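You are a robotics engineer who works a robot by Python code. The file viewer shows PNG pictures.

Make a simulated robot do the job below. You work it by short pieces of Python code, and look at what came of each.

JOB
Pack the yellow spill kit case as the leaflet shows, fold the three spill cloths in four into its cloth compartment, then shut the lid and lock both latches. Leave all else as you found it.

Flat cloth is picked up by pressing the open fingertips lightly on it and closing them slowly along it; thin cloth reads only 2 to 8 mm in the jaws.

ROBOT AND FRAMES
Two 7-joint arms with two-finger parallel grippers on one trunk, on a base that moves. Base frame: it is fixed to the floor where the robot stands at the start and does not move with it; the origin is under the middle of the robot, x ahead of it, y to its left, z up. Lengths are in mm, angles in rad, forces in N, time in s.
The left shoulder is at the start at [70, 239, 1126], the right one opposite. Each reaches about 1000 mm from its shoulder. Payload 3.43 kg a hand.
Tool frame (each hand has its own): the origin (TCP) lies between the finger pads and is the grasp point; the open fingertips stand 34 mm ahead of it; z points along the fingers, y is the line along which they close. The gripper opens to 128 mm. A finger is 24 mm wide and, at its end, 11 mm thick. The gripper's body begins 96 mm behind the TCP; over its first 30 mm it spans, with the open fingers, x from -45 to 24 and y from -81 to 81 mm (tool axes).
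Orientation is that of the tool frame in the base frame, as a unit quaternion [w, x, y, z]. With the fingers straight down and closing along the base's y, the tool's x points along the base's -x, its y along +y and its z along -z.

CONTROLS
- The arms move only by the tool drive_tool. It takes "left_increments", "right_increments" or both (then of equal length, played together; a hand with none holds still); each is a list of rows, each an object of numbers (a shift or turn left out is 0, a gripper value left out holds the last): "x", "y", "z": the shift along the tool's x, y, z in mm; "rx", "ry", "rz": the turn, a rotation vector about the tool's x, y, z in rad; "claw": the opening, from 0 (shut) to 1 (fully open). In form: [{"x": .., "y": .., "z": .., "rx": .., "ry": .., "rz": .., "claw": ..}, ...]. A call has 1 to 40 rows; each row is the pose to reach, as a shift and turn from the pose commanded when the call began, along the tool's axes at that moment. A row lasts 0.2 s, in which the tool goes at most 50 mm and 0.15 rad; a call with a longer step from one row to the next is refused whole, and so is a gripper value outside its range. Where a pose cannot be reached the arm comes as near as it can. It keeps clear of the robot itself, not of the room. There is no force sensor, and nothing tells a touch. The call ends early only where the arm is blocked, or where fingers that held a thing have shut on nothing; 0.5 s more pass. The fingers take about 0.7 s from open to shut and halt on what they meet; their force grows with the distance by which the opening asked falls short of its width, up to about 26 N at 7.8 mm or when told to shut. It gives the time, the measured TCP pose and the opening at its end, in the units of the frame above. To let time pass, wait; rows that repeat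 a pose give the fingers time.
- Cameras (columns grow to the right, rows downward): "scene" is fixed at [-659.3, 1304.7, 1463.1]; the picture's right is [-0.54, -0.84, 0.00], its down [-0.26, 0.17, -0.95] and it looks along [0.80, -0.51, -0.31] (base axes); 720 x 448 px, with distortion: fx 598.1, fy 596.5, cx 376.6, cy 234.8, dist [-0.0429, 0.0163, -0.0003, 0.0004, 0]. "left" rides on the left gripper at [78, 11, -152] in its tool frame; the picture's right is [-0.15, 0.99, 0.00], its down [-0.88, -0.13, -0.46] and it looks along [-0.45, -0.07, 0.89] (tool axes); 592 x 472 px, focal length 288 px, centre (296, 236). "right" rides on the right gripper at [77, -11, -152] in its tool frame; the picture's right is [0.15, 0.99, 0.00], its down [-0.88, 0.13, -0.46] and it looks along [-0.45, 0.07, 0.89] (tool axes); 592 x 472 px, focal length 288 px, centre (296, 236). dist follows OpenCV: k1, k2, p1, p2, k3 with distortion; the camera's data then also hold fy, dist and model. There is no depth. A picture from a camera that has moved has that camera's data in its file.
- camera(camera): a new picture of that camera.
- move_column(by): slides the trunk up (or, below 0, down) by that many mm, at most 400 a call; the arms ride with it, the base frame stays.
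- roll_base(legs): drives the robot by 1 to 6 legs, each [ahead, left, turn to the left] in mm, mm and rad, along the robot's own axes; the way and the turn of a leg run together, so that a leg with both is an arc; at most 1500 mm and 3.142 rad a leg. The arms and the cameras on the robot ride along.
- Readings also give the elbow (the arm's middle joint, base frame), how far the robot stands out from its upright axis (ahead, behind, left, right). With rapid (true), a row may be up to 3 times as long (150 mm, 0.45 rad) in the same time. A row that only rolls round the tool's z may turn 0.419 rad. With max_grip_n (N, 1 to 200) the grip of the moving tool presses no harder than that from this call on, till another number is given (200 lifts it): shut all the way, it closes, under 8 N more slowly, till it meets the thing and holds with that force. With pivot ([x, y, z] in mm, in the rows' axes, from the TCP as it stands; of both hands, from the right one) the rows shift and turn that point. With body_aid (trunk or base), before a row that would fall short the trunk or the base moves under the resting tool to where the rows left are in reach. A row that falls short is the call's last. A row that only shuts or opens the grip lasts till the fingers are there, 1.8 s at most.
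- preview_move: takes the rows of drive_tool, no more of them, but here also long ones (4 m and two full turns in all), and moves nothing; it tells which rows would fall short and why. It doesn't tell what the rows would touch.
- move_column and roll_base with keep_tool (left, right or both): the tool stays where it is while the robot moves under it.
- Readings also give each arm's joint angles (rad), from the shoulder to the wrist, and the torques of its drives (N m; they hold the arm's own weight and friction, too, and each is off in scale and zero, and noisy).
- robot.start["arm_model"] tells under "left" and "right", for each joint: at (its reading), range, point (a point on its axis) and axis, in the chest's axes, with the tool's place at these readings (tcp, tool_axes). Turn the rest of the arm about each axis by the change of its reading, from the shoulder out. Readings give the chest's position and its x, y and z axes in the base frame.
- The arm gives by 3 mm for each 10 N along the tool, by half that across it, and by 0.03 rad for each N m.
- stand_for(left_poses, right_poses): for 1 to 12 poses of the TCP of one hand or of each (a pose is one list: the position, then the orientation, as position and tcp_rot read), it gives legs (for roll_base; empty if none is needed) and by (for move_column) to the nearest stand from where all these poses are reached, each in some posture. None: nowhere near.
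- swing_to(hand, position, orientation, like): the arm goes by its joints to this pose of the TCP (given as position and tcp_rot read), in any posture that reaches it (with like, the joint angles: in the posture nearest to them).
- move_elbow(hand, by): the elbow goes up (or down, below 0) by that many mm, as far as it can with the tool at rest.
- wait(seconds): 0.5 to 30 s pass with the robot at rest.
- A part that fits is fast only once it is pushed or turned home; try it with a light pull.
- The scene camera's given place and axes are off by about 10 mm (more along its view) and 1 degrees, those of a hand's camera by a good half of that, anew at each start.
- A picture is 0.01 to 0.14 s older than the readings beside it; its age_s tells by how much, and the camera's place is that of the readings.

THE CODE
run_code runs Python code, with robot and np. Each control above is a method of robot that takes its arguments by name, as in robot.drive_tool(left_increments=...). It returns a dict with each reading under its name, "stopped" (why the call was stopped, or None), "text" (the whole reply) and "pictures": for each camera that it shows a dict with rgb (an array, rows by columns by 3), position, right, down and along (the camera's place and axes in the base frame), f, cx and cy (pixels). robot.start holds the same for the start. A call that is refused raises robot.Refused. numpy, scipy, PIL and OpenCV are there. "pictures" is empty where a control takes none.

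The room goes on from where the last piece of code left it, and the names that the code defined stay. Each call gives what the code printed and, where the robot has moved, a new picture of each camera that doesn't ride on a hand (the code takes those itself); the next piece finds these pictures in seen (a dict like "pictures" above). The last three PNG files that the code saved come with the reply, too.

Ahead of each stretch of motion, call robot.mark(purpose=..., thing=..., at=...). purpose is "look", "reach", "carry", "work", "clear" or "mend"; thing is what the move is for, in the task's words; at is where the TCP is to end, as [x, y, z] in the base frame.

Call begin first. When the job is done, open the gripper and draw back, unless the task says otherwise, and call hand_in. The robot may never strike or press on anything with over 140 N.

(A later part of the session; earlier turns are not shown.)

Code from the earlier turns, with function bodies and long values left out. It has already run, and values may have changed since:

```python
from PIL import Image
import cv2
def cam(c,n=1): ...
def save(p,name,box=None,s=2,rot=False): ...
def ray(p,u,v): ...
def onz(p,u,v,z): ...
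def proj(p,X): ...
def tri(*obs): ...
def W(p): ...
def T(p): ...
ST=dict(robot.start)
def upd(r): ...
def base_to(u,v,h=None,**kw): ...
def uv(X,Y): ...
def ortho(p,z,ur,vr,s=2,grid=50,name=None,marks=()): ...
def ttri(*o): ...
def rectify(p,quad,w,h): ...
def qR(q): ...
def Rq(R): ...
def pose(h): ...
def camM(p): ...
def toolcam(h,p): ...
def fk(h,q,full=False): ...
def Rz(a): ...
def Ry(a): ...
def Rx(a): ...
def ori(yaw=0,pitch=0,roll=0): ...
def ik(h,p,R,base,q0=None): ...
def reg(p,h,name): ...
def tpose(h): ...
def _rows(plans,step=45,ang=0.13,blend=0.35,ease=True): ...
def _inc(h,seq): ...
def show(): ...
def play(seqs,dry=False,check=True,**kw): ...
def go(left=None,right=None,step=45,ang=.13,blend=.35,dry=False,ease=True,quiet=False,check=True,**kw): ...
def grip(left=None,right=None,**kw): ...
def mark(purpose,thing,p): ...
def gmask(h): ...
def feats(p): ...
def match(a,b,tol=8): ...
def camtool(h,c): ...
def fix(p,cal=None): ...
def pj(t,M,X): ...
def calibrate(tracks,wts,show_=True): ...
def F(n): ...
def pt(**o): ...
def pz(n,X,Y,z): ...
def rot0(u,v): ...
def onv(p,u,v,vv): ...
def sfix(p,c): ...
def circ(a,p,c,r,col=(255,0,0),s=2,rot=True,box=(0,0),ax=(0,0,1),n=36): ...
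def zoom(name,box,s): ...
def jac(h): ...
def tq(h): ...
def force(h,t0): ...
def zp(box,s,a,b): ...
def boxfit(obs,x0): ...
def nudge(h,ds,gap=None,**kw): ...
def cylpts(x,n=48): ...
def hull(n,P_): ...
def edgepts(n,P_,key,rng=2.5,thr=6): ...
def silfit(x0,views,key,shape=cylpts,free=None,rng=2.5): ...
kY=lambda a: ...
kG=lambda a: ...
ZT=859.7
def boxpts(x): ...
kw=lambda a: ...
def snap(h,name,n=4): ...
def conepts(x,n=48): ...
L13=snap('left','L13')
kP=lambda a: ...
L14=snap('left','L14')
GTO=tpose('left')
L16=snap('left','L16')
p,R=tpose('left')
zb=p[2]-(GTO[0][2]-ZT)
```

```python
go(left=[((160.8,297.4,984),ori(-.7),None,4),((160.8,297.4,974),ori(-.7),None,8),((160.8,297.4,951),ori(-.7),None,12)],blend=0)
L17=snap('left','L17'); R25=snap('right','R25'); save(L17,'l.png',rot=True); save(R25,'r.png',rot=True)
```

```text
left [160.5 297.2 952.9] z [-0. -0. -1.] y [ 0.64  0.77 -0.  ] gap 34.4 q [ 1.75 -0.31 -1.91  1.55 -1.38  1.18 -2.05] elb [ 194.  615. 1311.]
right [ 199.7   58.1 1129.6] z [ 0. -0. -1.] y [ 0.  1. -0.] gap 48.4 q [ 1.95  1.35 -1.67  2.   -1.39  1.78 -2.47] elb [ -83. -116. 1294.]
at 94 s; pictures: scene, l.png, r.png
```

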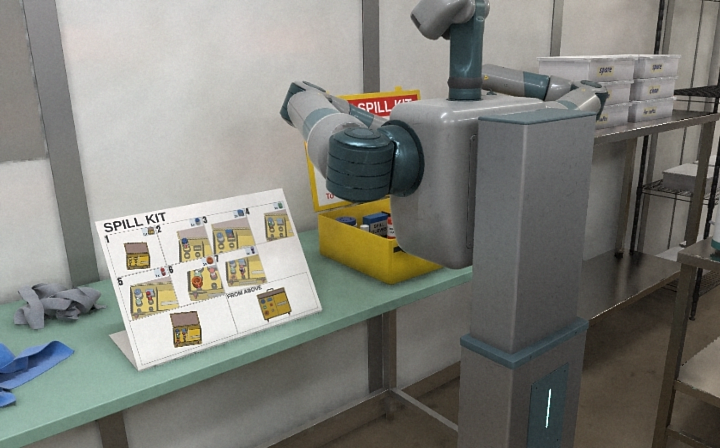

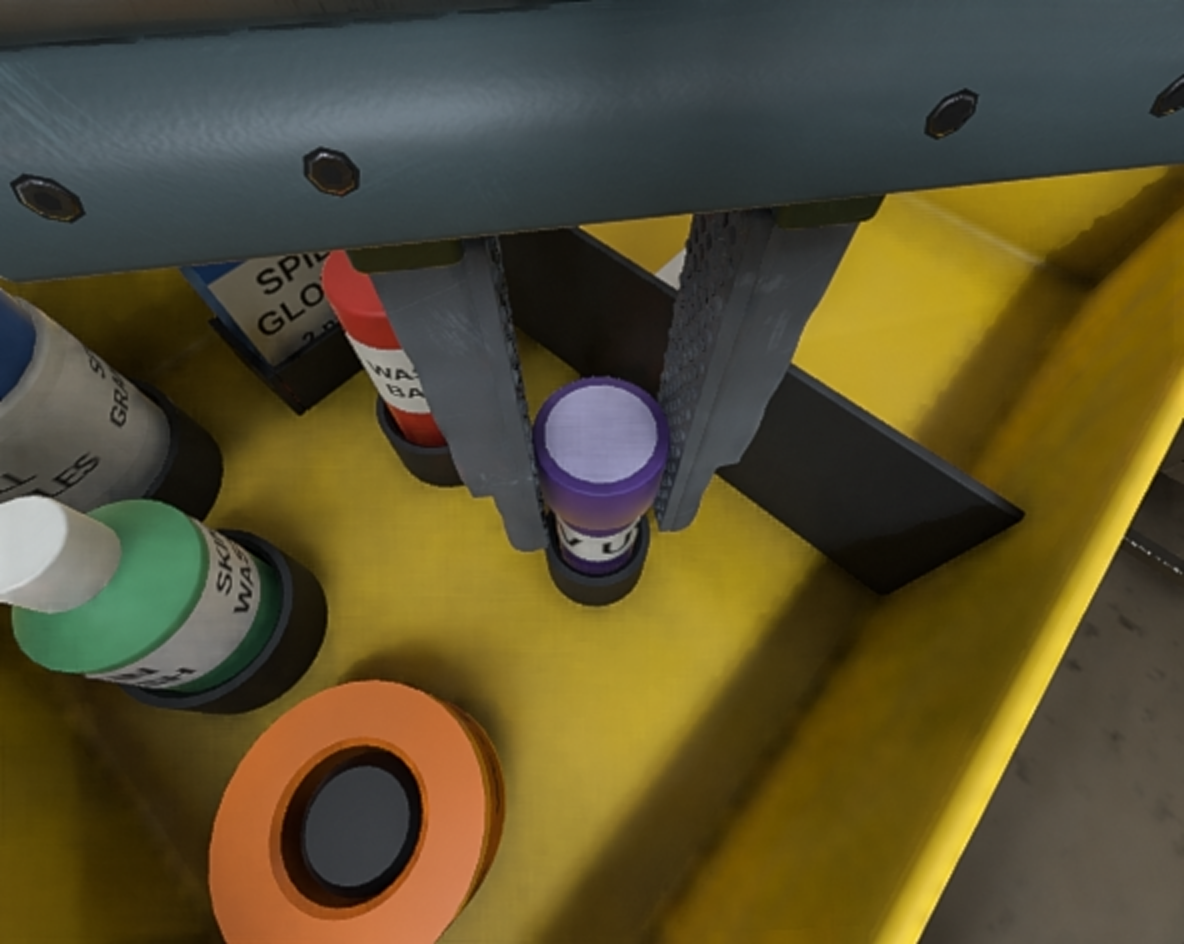

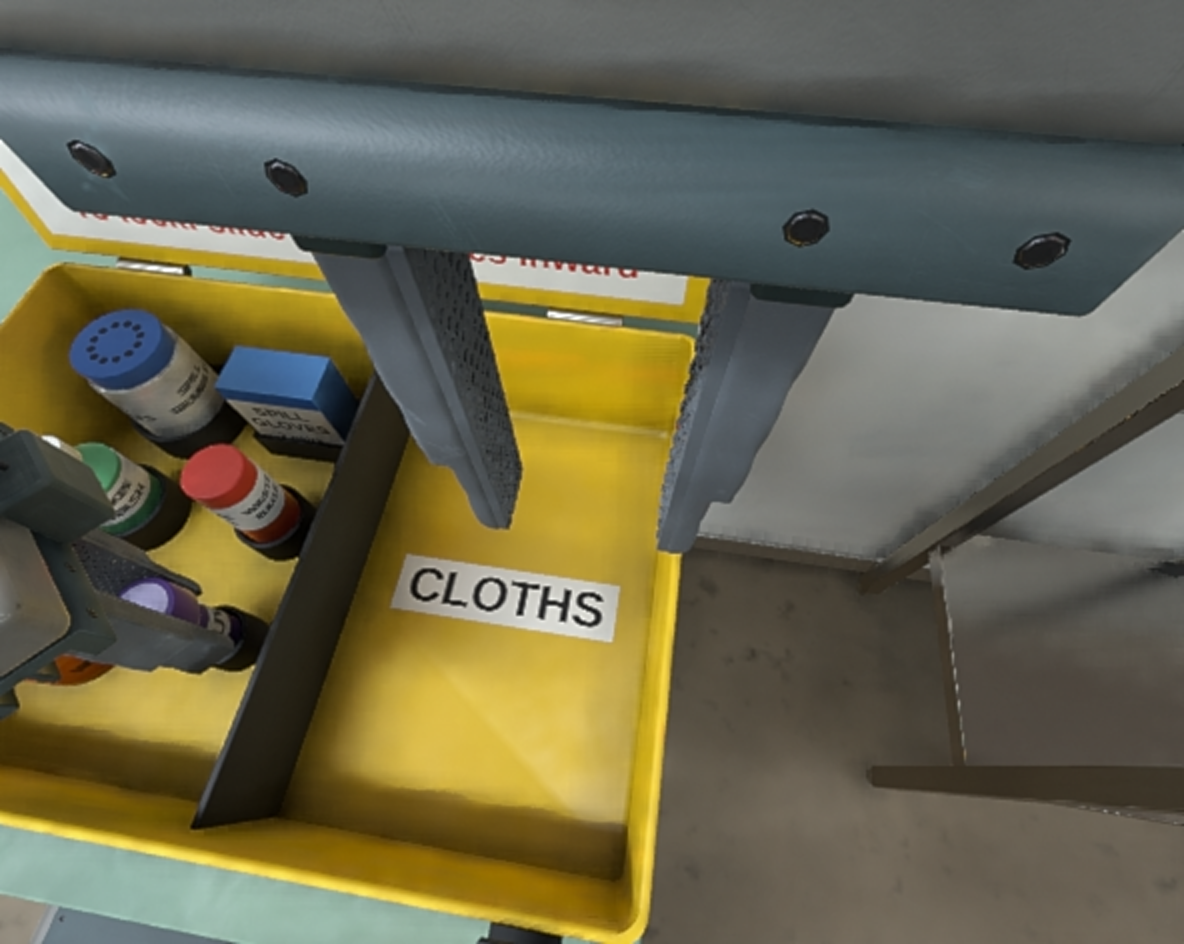

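```python
print('comp',[pz('R25',*q,867) for q in((410,437),(668,436),(620,876),(280,818))])
mark('clear','UV torch',(160,297,1060))
grip(left=48)
mark('reach','blue cloth',(200,1350,1200))
go(left=[((160,298,1060),ori(-.7),48),((200,660,1215),ori(0),128)],right=[((200,70,1140),ori(),48),((220,390,1215),ori(),128)])
L18=snap('left','L18'); R26=snap('right','R26')
base_to(-290,1230,0.121)
L19=snap('left','L19'); R27=snap('right','R27'); show()
save(R26,'a.png',rot=True); save(L19,'l.png',rot=True); save(R27,'r.png',rot=True)
```

```text
comp [array([339.1, 229.4, 867. ]), array([371.2,  19.1, 867. ]), array([ 68.1,  20.5, 867. ]), array([ 66.2, 229.8, 867. ])]
gaps 48.4 48.4
left [ 200.4  661.8 1213.4] z [-0. -0. -1.] y [ 0.  1. -0.] gap 127.5 q [ 2.2   0.6  -1.78  2.06 -1.04  1.48 -1.76] elb [ 105.  989. 1465.]
right [ 220.1  390.3 1215.8] z [-0. -0. -1.] y [ 0.  1. -0.] gap 128.0 q [ 2.06  0.64 -1.61  2.01 -1.12  1.63 -1.76] elb [ 123.   67. 1420.]
base [-288.44 1237.68    0.  ] 0.105
left [ 183.5 1357.4 1213.7] z [-0. -0. -1.] y [ 0.02  1.   -0.  ] gap 127.5 q [ 2.2   0.6  -1.78  2.06 -1.04  1.48 -1.76] elb [  94. 1685. 1465.]
right [ 198.4 1085.  1216.2] z [-0. -0. -1.] y [ 0.02  1.   -0.  ] gap 128.0 q [ 2.06  0.64 -1.61  2.01 -1.12  1.63 -1.76] elb [  95.  763. 1420.]
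at 102 s; pictures: scene, a.png, l.png, r.png
```

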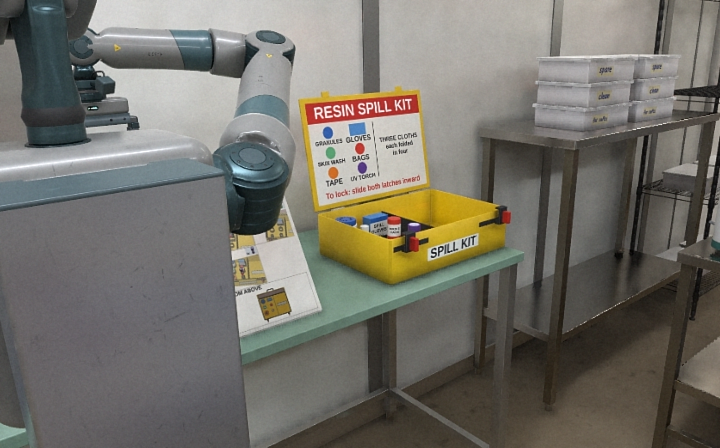

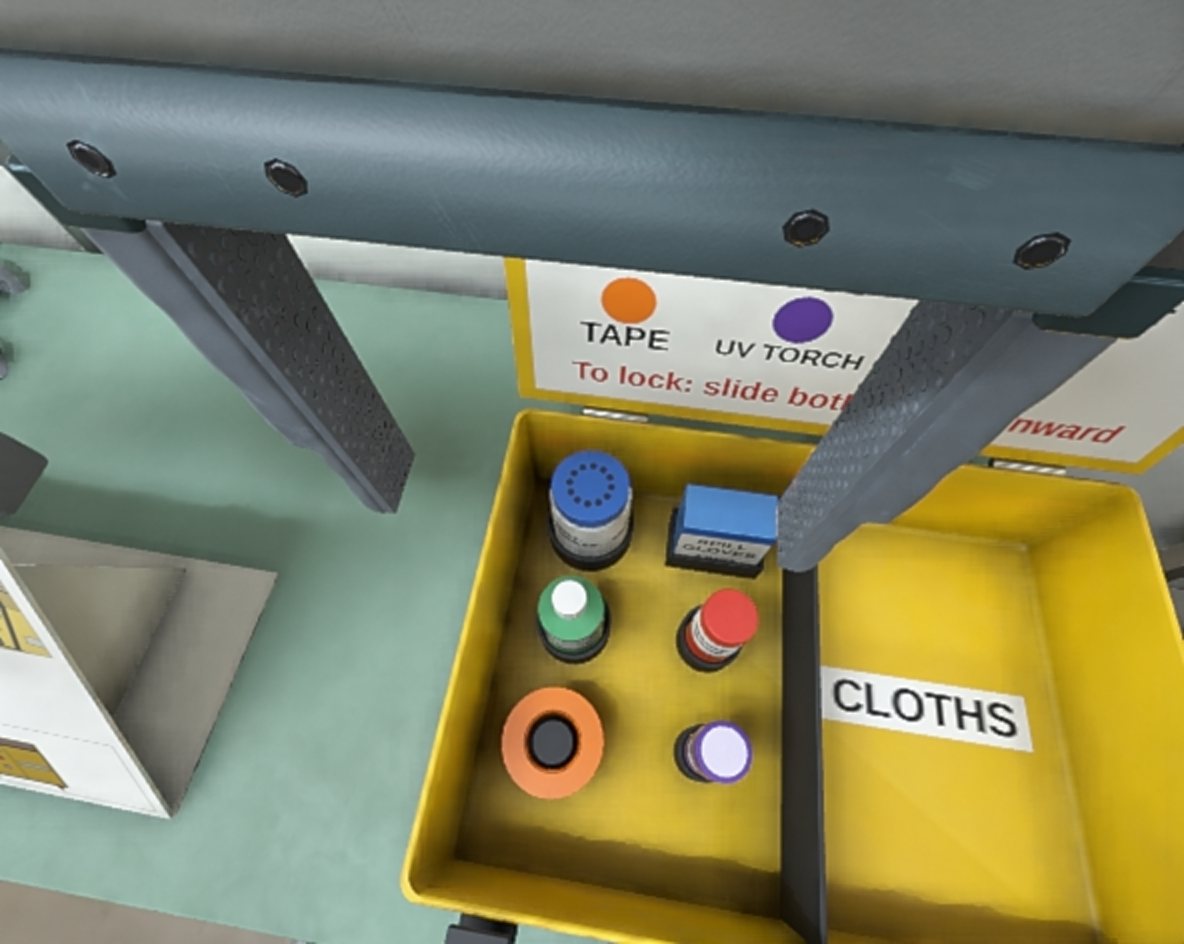

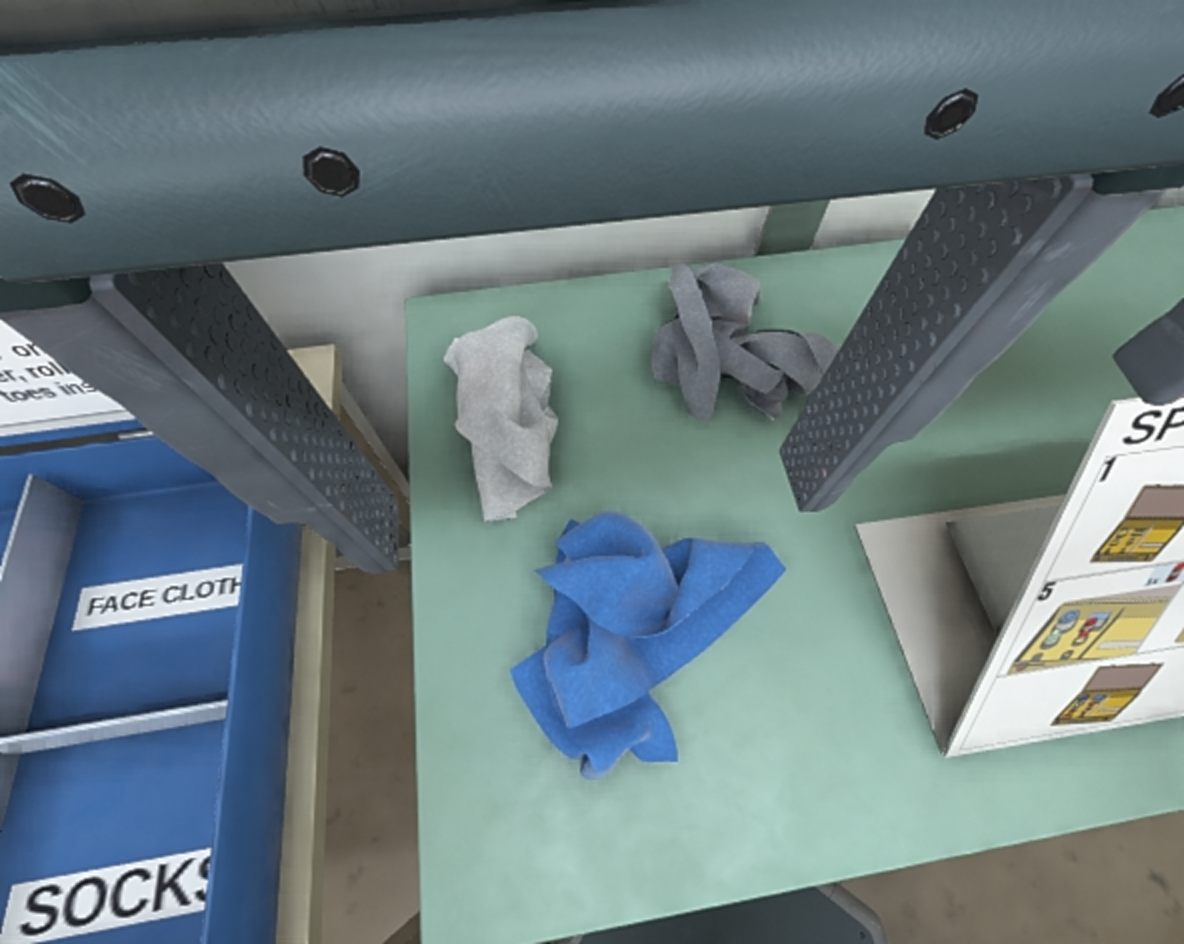

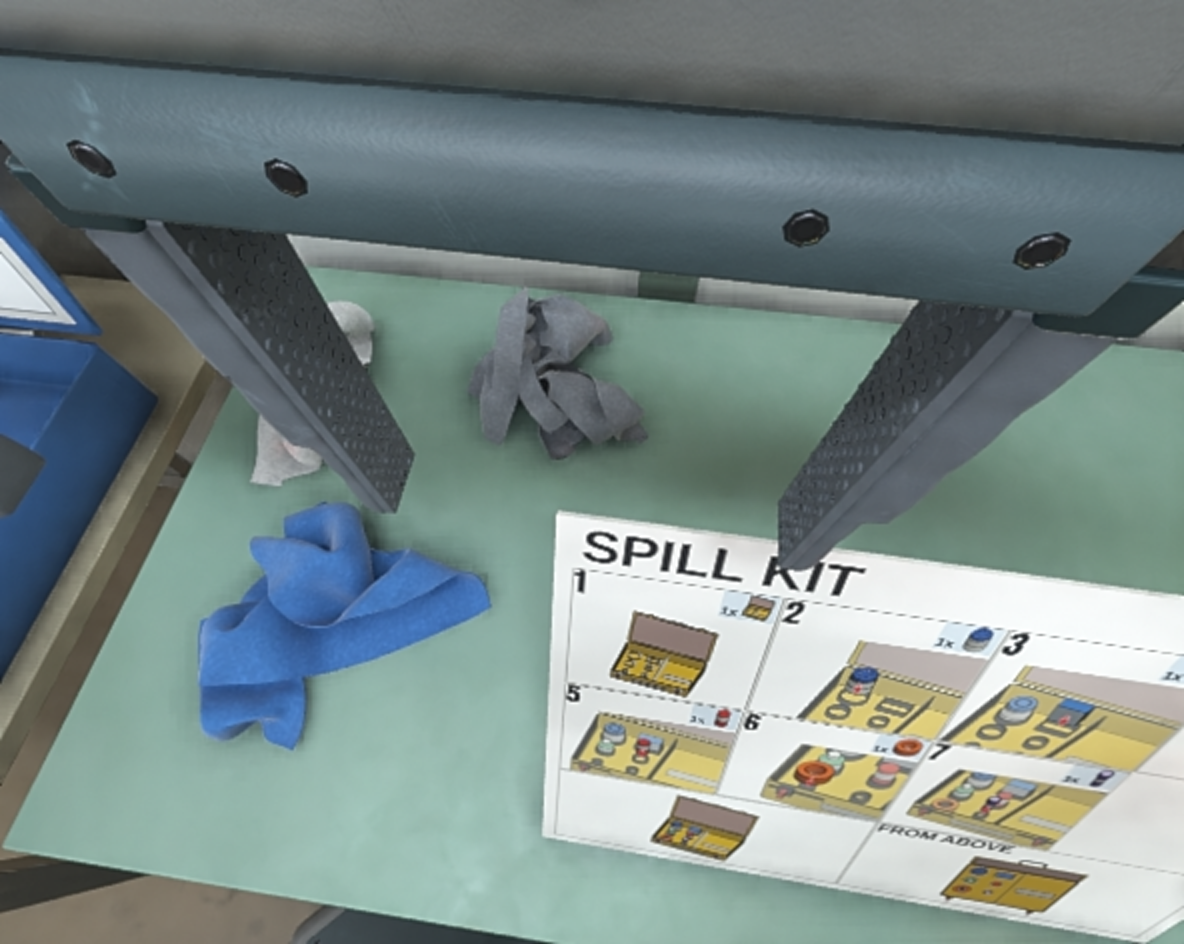

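```python
def oc(n,z,ur,vr,s,grid=20,marks=(),gam=None):
    a=ortho(F(n),z,ur,vr,s,grid=grid,marks=marks)
    if gam: a=(255*(a/255.)**gam).astype(np.uint8)
    cv2.putText(a,n,(a.shape[1]-60,a.shape[0]-8),0,.6,(255,255,0),2); return a
def sheet(ims,name,cols=2):
    H=max(i.shape[0] for i in ims); Wd=max(i.shape[1] for i in ims)
    ims=[np.pad(i,((0,H-i.shape[0]),(0,Wd-i.shape[1]),(0,0))) for i in ims]
    while len(ims)%cols: ims.append(ims[0]*0)
    Image.fromarray(np.vstack([np.hstack(ims[i:i+cols]) for i in range(0,len(ims),cols)])).save(name)
sheet([oc(n,868,(70,340),(1160,1450),2.5) for n in('L19','R27','L14','L3')],'a.png')
print(pt(L19=(511,670),R27=(200,620),L3=(369,868)))
print('corner A',pt(L19=(786,567),R27=(491,606),L14=(662,855)))
print('corner front',pt(L19=(677,762),R27=(293,750),L1=(340,744)))
print('top fold',pt(L19=(566,727),R27=(200,686),L14=(57,932)))
print('back',pt(L19=(571,520),L14=(386,554),L3=(465,659)))
print('tip',pt(L19=(536,571),R27=(252,541),L3=(406,738)))
```

```text
(array([ 187.4, 1422.9,  863.3]), [0.8, 0.6, 1.0])
corner A (array([ 230.9, 1177.2,  865.2]), [0.9, 0.8, 1.4])
corner front (array([ 100. , 1305.9,  864. ]), [0.8, 1.3, 1.4])
top fold (array([ 135.3, 1383.9,  890.2]), [1.0, 0.9, 1.0])
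back (array([ 308.9, 1355.2,  861.6]), [1.0, 0.8, 0.3])
tip (array([ 258.1, 1392.2,  885.1]), [0.7, 2.1, 1.8])
at 102 s; pictures: a.png
```

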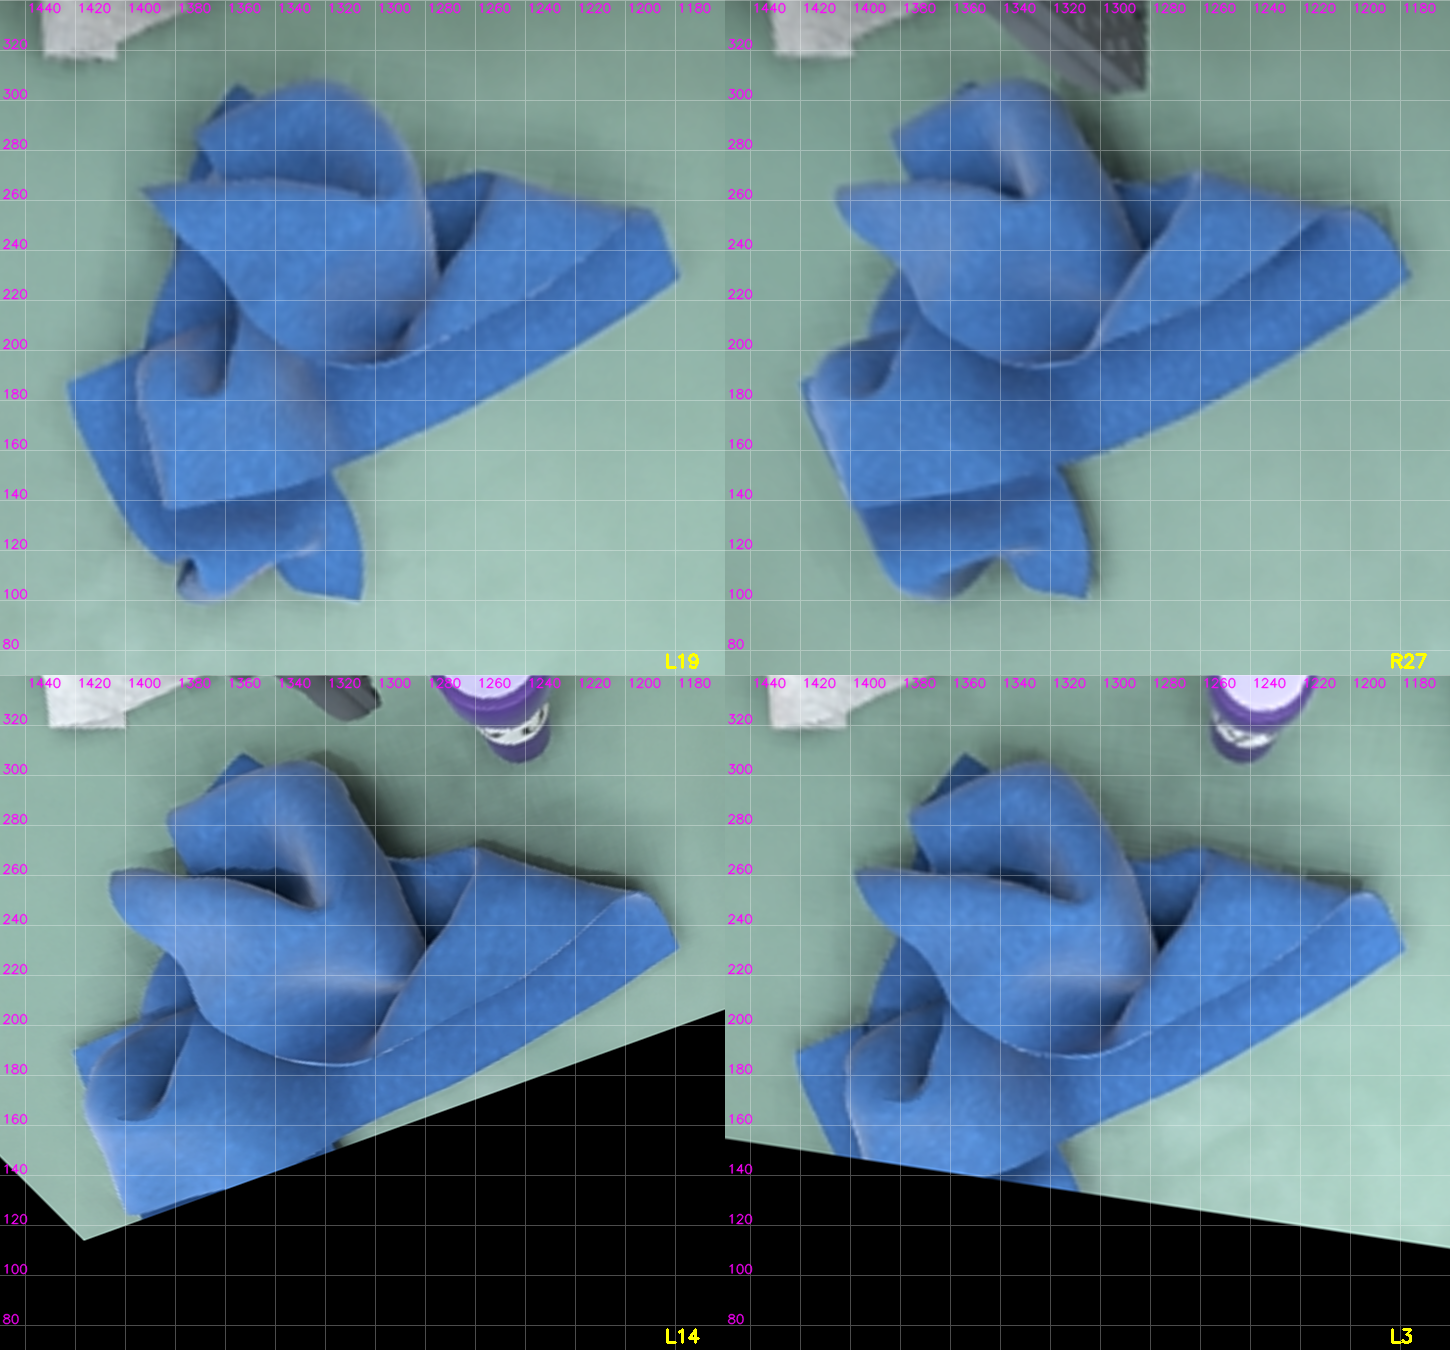

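```python
print('blue case lid corner',pt(R27=(100,330),L3=(92,520)),'rim',pt(R27=(95,345),L3=(88,535)))
TIP=ZT+34
mark('reach','blue cloth corner',(228.6,1198.4,895))
go(left=[((222,1230,1080),ori(.4),70),((228.6,1198.4,950),ori(.53),50,35)],right=[((160,980,1230),ori(.2),90),((150,970,1230),ori(.25),70)])
L20=snap('left','L20'); save(L20,'l.png',rot=True)
sheet([oc('L20',864,(180,300),(1150,1270),6,grid=10,marks=[(228.6,1198.4)])],'a.png',1)
```

```text
blue case lid corner (array([ 438.3, 1607.5,  918.3]), [1.4, 1.4]) rim (array([ 434.3, 1624.3,  899.7]), [0.5, 0.5])
left [ 228.7 1197.4  949.8] z [ 0.  0. -1.] y [-0.51  0.86  0.  ] gap 50.4 q [ 1.83  0.13 -2.07  1.83 -1.42  1.07 -1.  ] elb [ 204. 1496. 1346.]
right [ 149.5  969.2 1229.3] z [ 0.  0. -1.] y [-0.25  0.97  0.  ] gap 70.0 q [ 2.08  0.93 -1.54  2.16 -1.08  1.76 -2.13] elb [  16.  667. 1388.]
at 106 s; pictures: scene, l.png, a.png
```

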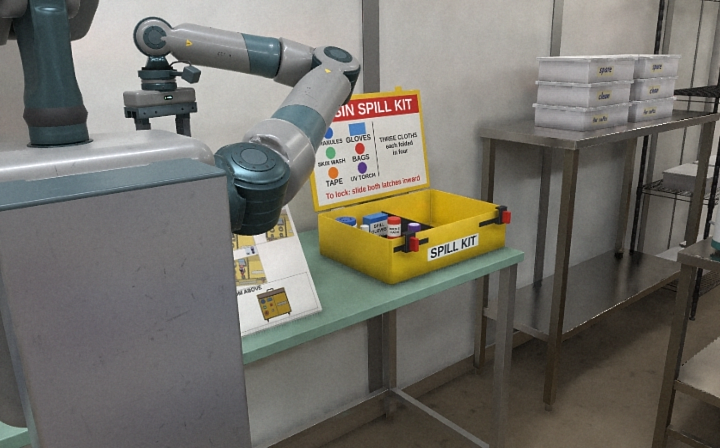

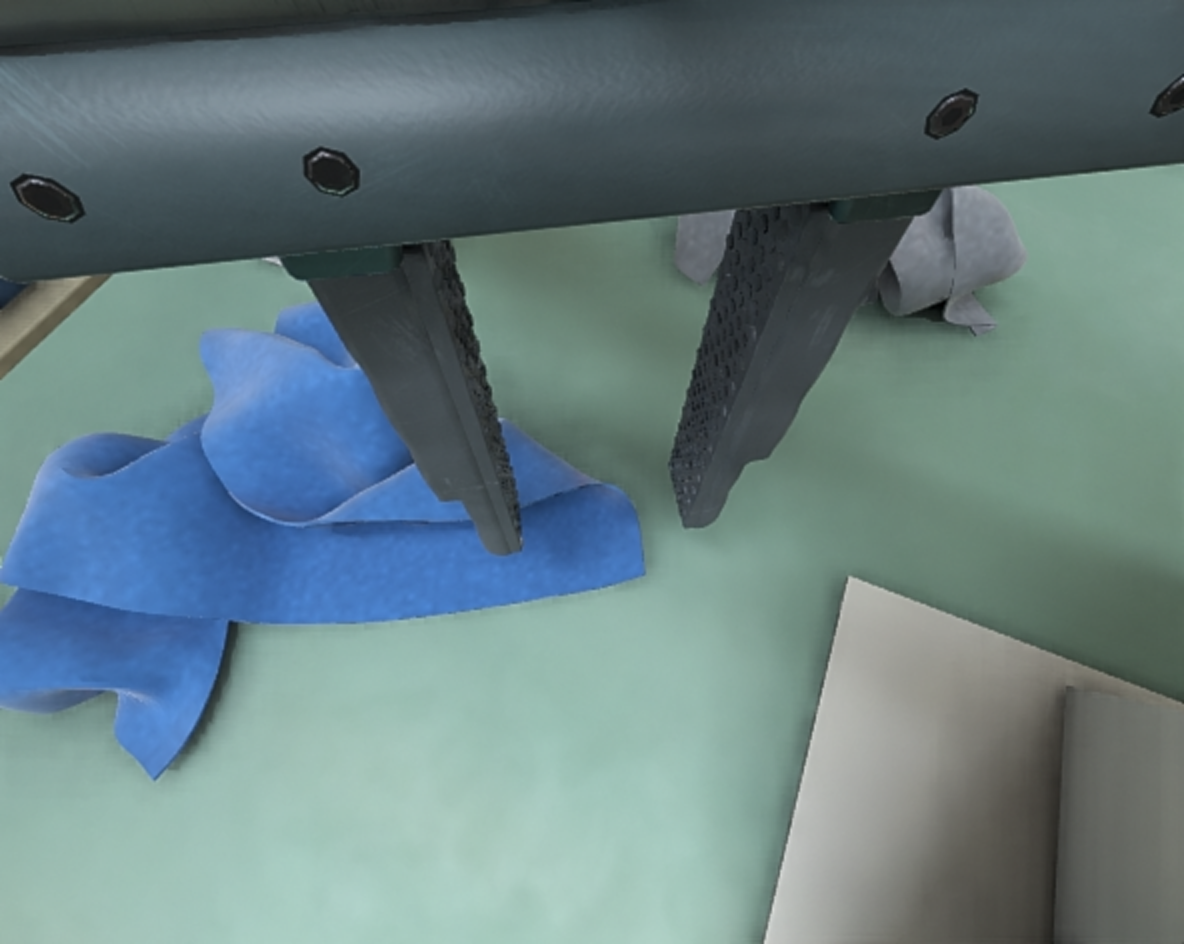

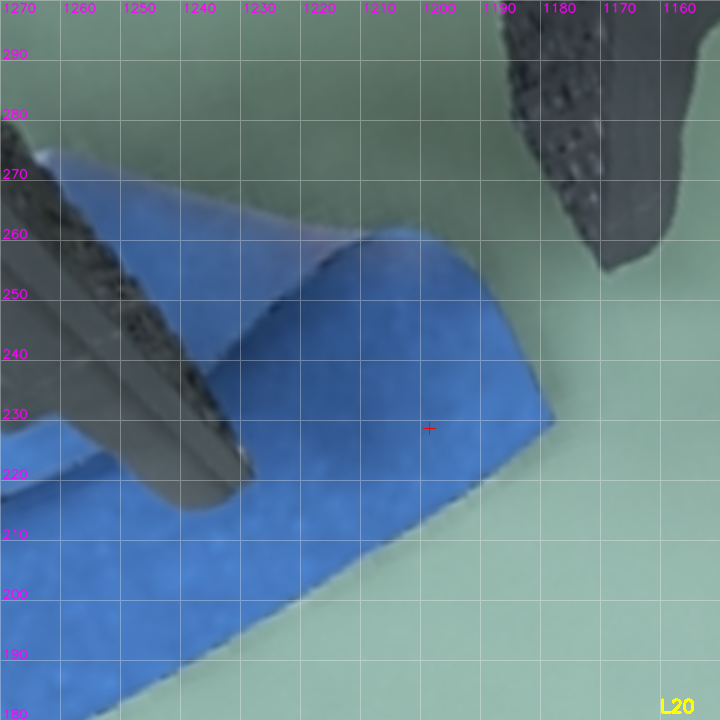

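```python
def pinch(left=None,right=None,n=5):
    a={}
    for h,on in(('left',left),('right',right)):
        if on:
            g=ST[h+'_finger_gap']; a[h+'_increments']=[{'claw':max(0,g*(1-(i+1)/n))/128} for i in range(n)]+[{'claw':0}]*2
    upd(robot.drive_tool(**a,max_grip_n=200)); print('gaps',ST['left_finger_gap'],ST['right_finger_gap'],tpose('left')[0].round(1),tpose('right')[0].round(1))
go(left=[((225.5,1197.5,908),ori(.56),None,25),((225.5,1197.5,894),ori(.56),None,8)],blend=0)
L21=snap('left','L21')
pinch(left=True)
L22=snap('left','L22')
sheet([zoom('L21',(190,170,400,340),3.3),zoom('L22',(190,170,400,340),3.3)],'a.png')
```

```text
left [ 225.4 1196.9  895.7] z [-0. -0. -1.] y [-0.53  0.85 -0.  ] gap 50.5 q [ 1.75  0.11 -2.13  1.81 -1.51  1.01 -0.94] elb [ 211. 1487. 1311.]
right [ 149.2  969.3 1229.4] z [ 0.  0. -1.] y [-0.25  0.97  0.  ] gap 70.0 q [ 2.08  0.93 -1.54  2.16 -1.08  1.76 -2.13] elb [  16.  667. 1389.]
gaps 3.9 70.0 [ 225.9 1196.5  895.5] [ 149.2  969.2 1229.4]
at 116 s; pictures: scene, a.png
```

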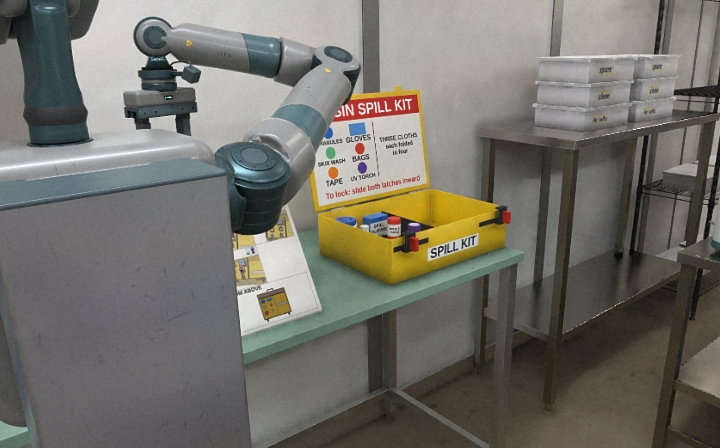

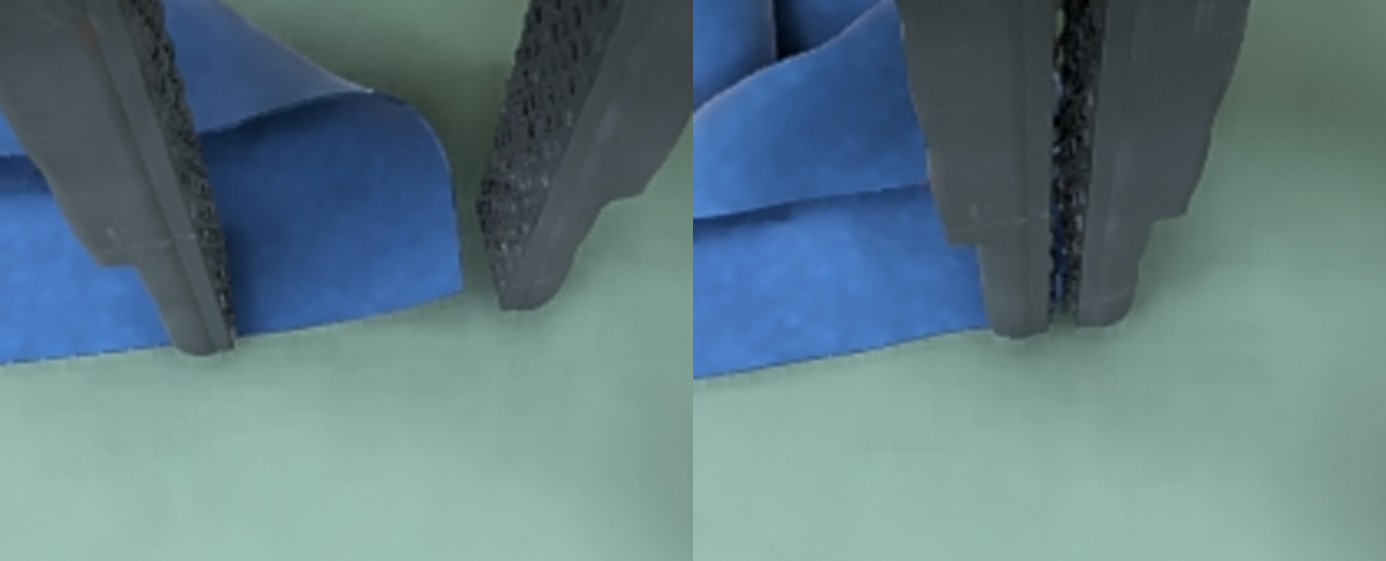

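```python
mark('work','blue cloth',(260,1330,1310))
go(left=[((226,1215,1000),ori(.5)),((260,1330,1220),ori(.1))],right=[((140,990,1220),ori(.4,.1)),((130,1030,1190),ori(.8,.3),60)],step=35)
upd(robot.move_column(by=90)); show()
L23=snap('left','L23'); R28=snap('right','R28'); save(L23,'l.png',rot=True); save(R28,'r.png',rot=True)
```

```text
left [ 260.6 1332.  1218.6] z [-0.01  0.   -1.  ] y [-0.1   0.99  0.  ] gap 3.3 q [ 2.15  0.49 -1.82  1.79 -1.06  1.51 -1.8 ] elb [ 121. 1643. 1461.]
right [ 130.5 1030.7 1190.4] z [ 0.21  0.21 -0.96] y [-0.71  0.7  -0.  ] gap 60.0 q [ 1.95  0.98 -1.42  2.42 -1.26  1.48 -2.47] elb [  16.  656. 1355.]
left [ 261.4 1332.  1307.4] z [-0.01  0.   -1.  ] y [-0.1   0.99  0.  ] gap 3.3 q [ 2.16  0.49 -1.83  1.79 -1.06  1.5  -1.8 ] elb [ 120. 1643. 1553.]
right [ 131.5 1030.5 1279.4] z [ 0.2   0.21 -0.96] y [-0.71  0.7   0.  ] gap 60.0 q [ 1.96  0.98 -1.44  2.42 -1.26  1.47 -2.47] elb [  15.  655. 1448.]
at 123 s; pictures: scene, l.png, r.png
```

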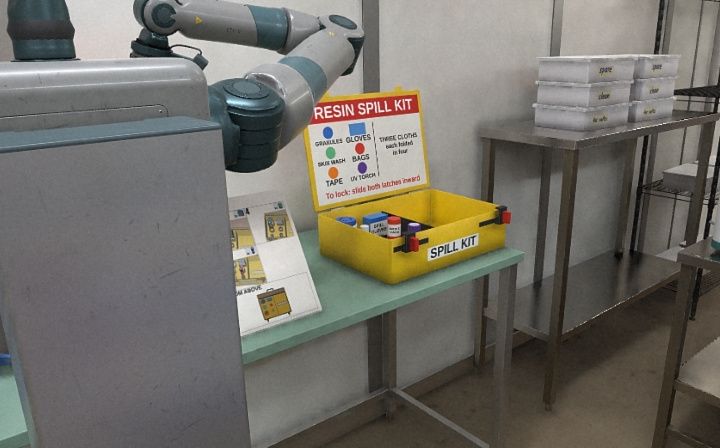

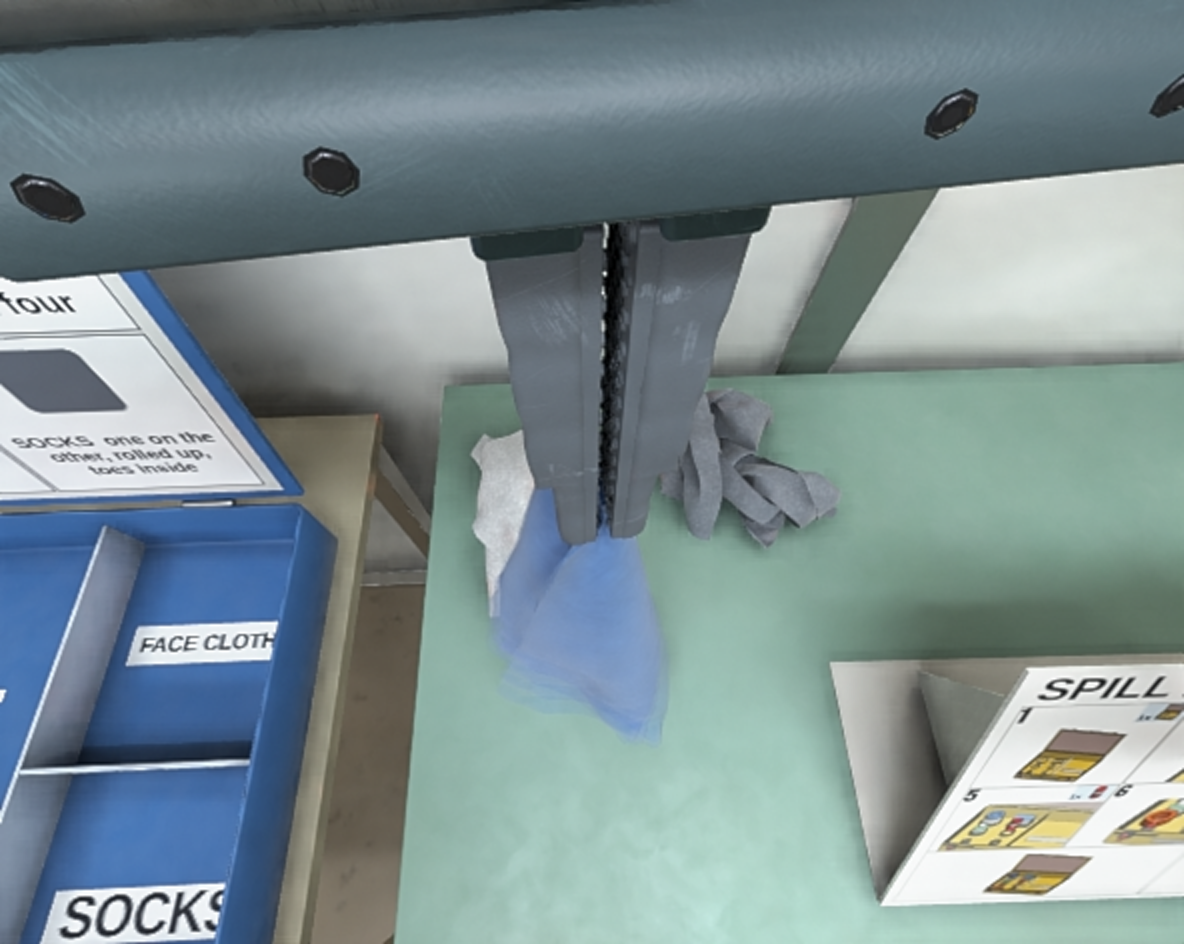

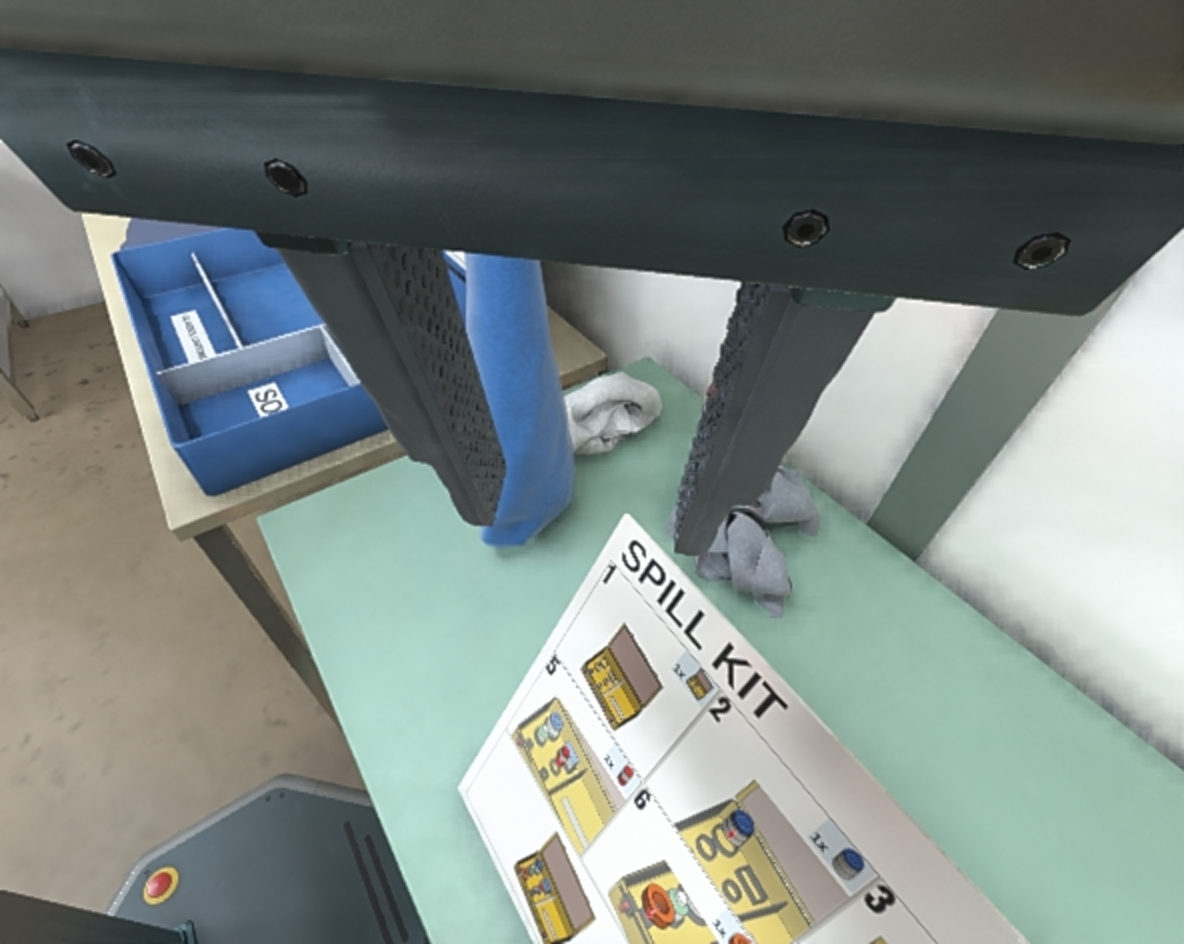

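```python
import time
time.sleep(2)
L23=snap('left','L23',1); R28=snap('right','R28',1); time.sleep(.3); L24=snap('left','L24',1); R29=snap('right','R29',1)
sheet([zoom('L23',(210,220,380,400),4),zoom('R28',(180,110,350,290),4),zoom('L24',(210,220,380,400),4),zoom('R29',(180,110,350,290),4)],'a.png')
print('beige front',pz('R28',170,525,800),pz('R28',170,525,860))
```

```text
beige front [ -85.8 1608.5  800. ] [ -71.2 1541.1  860. ]
at 125 s; pictures: a.png
```

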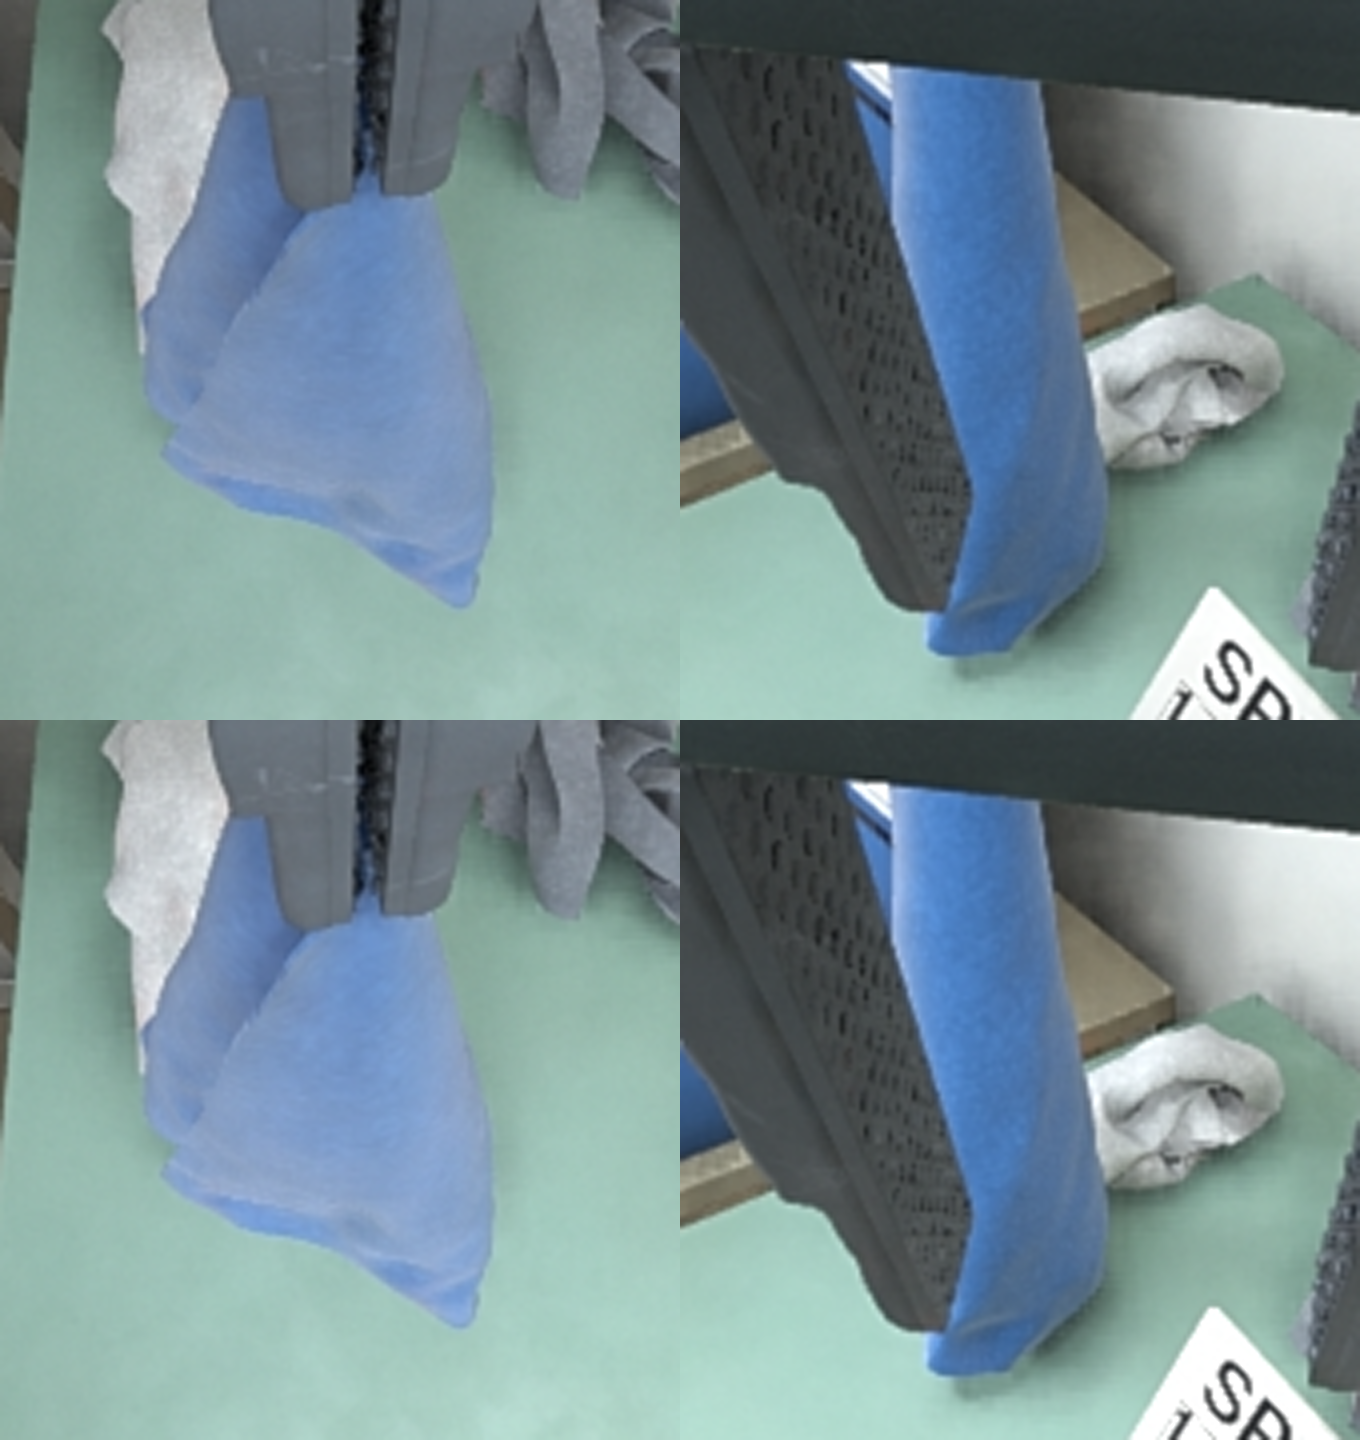

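```python
def zt(*o):
    X,e=tri(*[(F(n),*zp(box,s,a,b)) for n,box,s,a,b in o]); return T(X).round(1),e
def zz(n,box,s,a,b,z): return T(onz(F(n),*zp(box,s,a,b),z)).round(1)
print('bottom',zt(('L23',(210,220),4,462,607),('R28',(180,110),4,252,652)))
for z in(900,950,1000,1050): print(z,zz('L23',(210,220),4,163,455,z),zz('L23',(210,220),4,143,320,z))
print(ik('right',(190,1320,980),ori(0,.6),(-288,1238,1340)))
print(ik('right',(60,1200,1130),ori(0.5,.6),(-288,1238,1340)))
print(ik('right',(40,1150,894),ori(0,0),(-288,1238,1340)))
print(ik('right',(40,1480,1200),ori(0,0),(-288,1238,1340)))
```

```text
bottom (array([ 198. , 1284.2,  900.9]), [1.4, 1.4])
900 [ 265.3 1414.2  900. ] [ 327.4 1425.1  900. ]
950 [ 258.2 1407.3  950. ] [ 314.6 1417.2  950. ]
1000 [ 251.2 1400.3 1000. ] [ 301.9 1409.2 1000. ]
1050 [ 244.2 1393.3 1050. ] [ 289.2 1401.2 1050. ]
(array([ 1.52, -0.05, -2.03,  2.07, -2.32,  1.57, -0.86]), 0.0, 0.35, array([ 209., 1048., 1307.]))
(array([ 1.94,  0.18, -1.89,  2.48, -1.96,  1.28, -1.24]), 90.3, 0.03, array([ 184.,  950., 1488.]))
(array([ 1.18,  0.47, -1.91,  2.35, -2.18,  1.48, -1.17]), 0.0, 0.16, array([ 147.,  833., 1180.]))
(array([ 1.96, -0.32, -1.6 ,  1.71, -1.22,  1.37, -1.15]), 0.0, 0.08, array([ 149., 1165., 1492.]))
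at 125 s; pictures: none, as the robot has not moved
```

```python
mark('reach','blue cloth second corner',(200,1290,1000))
go(left=[((262,1340,1315),ori(1.3)),((265,1345,1320),ori(2.2))],right=[((120,1230,1220),ori(.4,.35),55),((110,1280,1090),ori(.15,.45),50)],ang=.14)
time.sleep(1.5)
L25=snap('left','L25',1); R30=snap('right','R30',1); save(L25,'l.png',rot=True); save(R30,'r.png',rot=True)
```

```text
left [ 264.2 1345.1 1320.4] z [-0. -0. -1.] y [-0.81 -0.58  0.  ] gap 3.4 q [ 2.43  0.4  -2.2   1.78 -0.82  1.27  0.08] elb [  67. 1613. 1635.]
right [ 109.1 1279.3 1090.5] z [ 0.43  0.07 -0.9 ] y [-0.16  0.99 -0.  ] gap 51.0 q [ 1.73  0.03 -1.83  2.39 -2.01  1.56 -0.91] elb [ 201. 1008. 1403.]
at 132 s; pictures: scene, l.png, r.png
```

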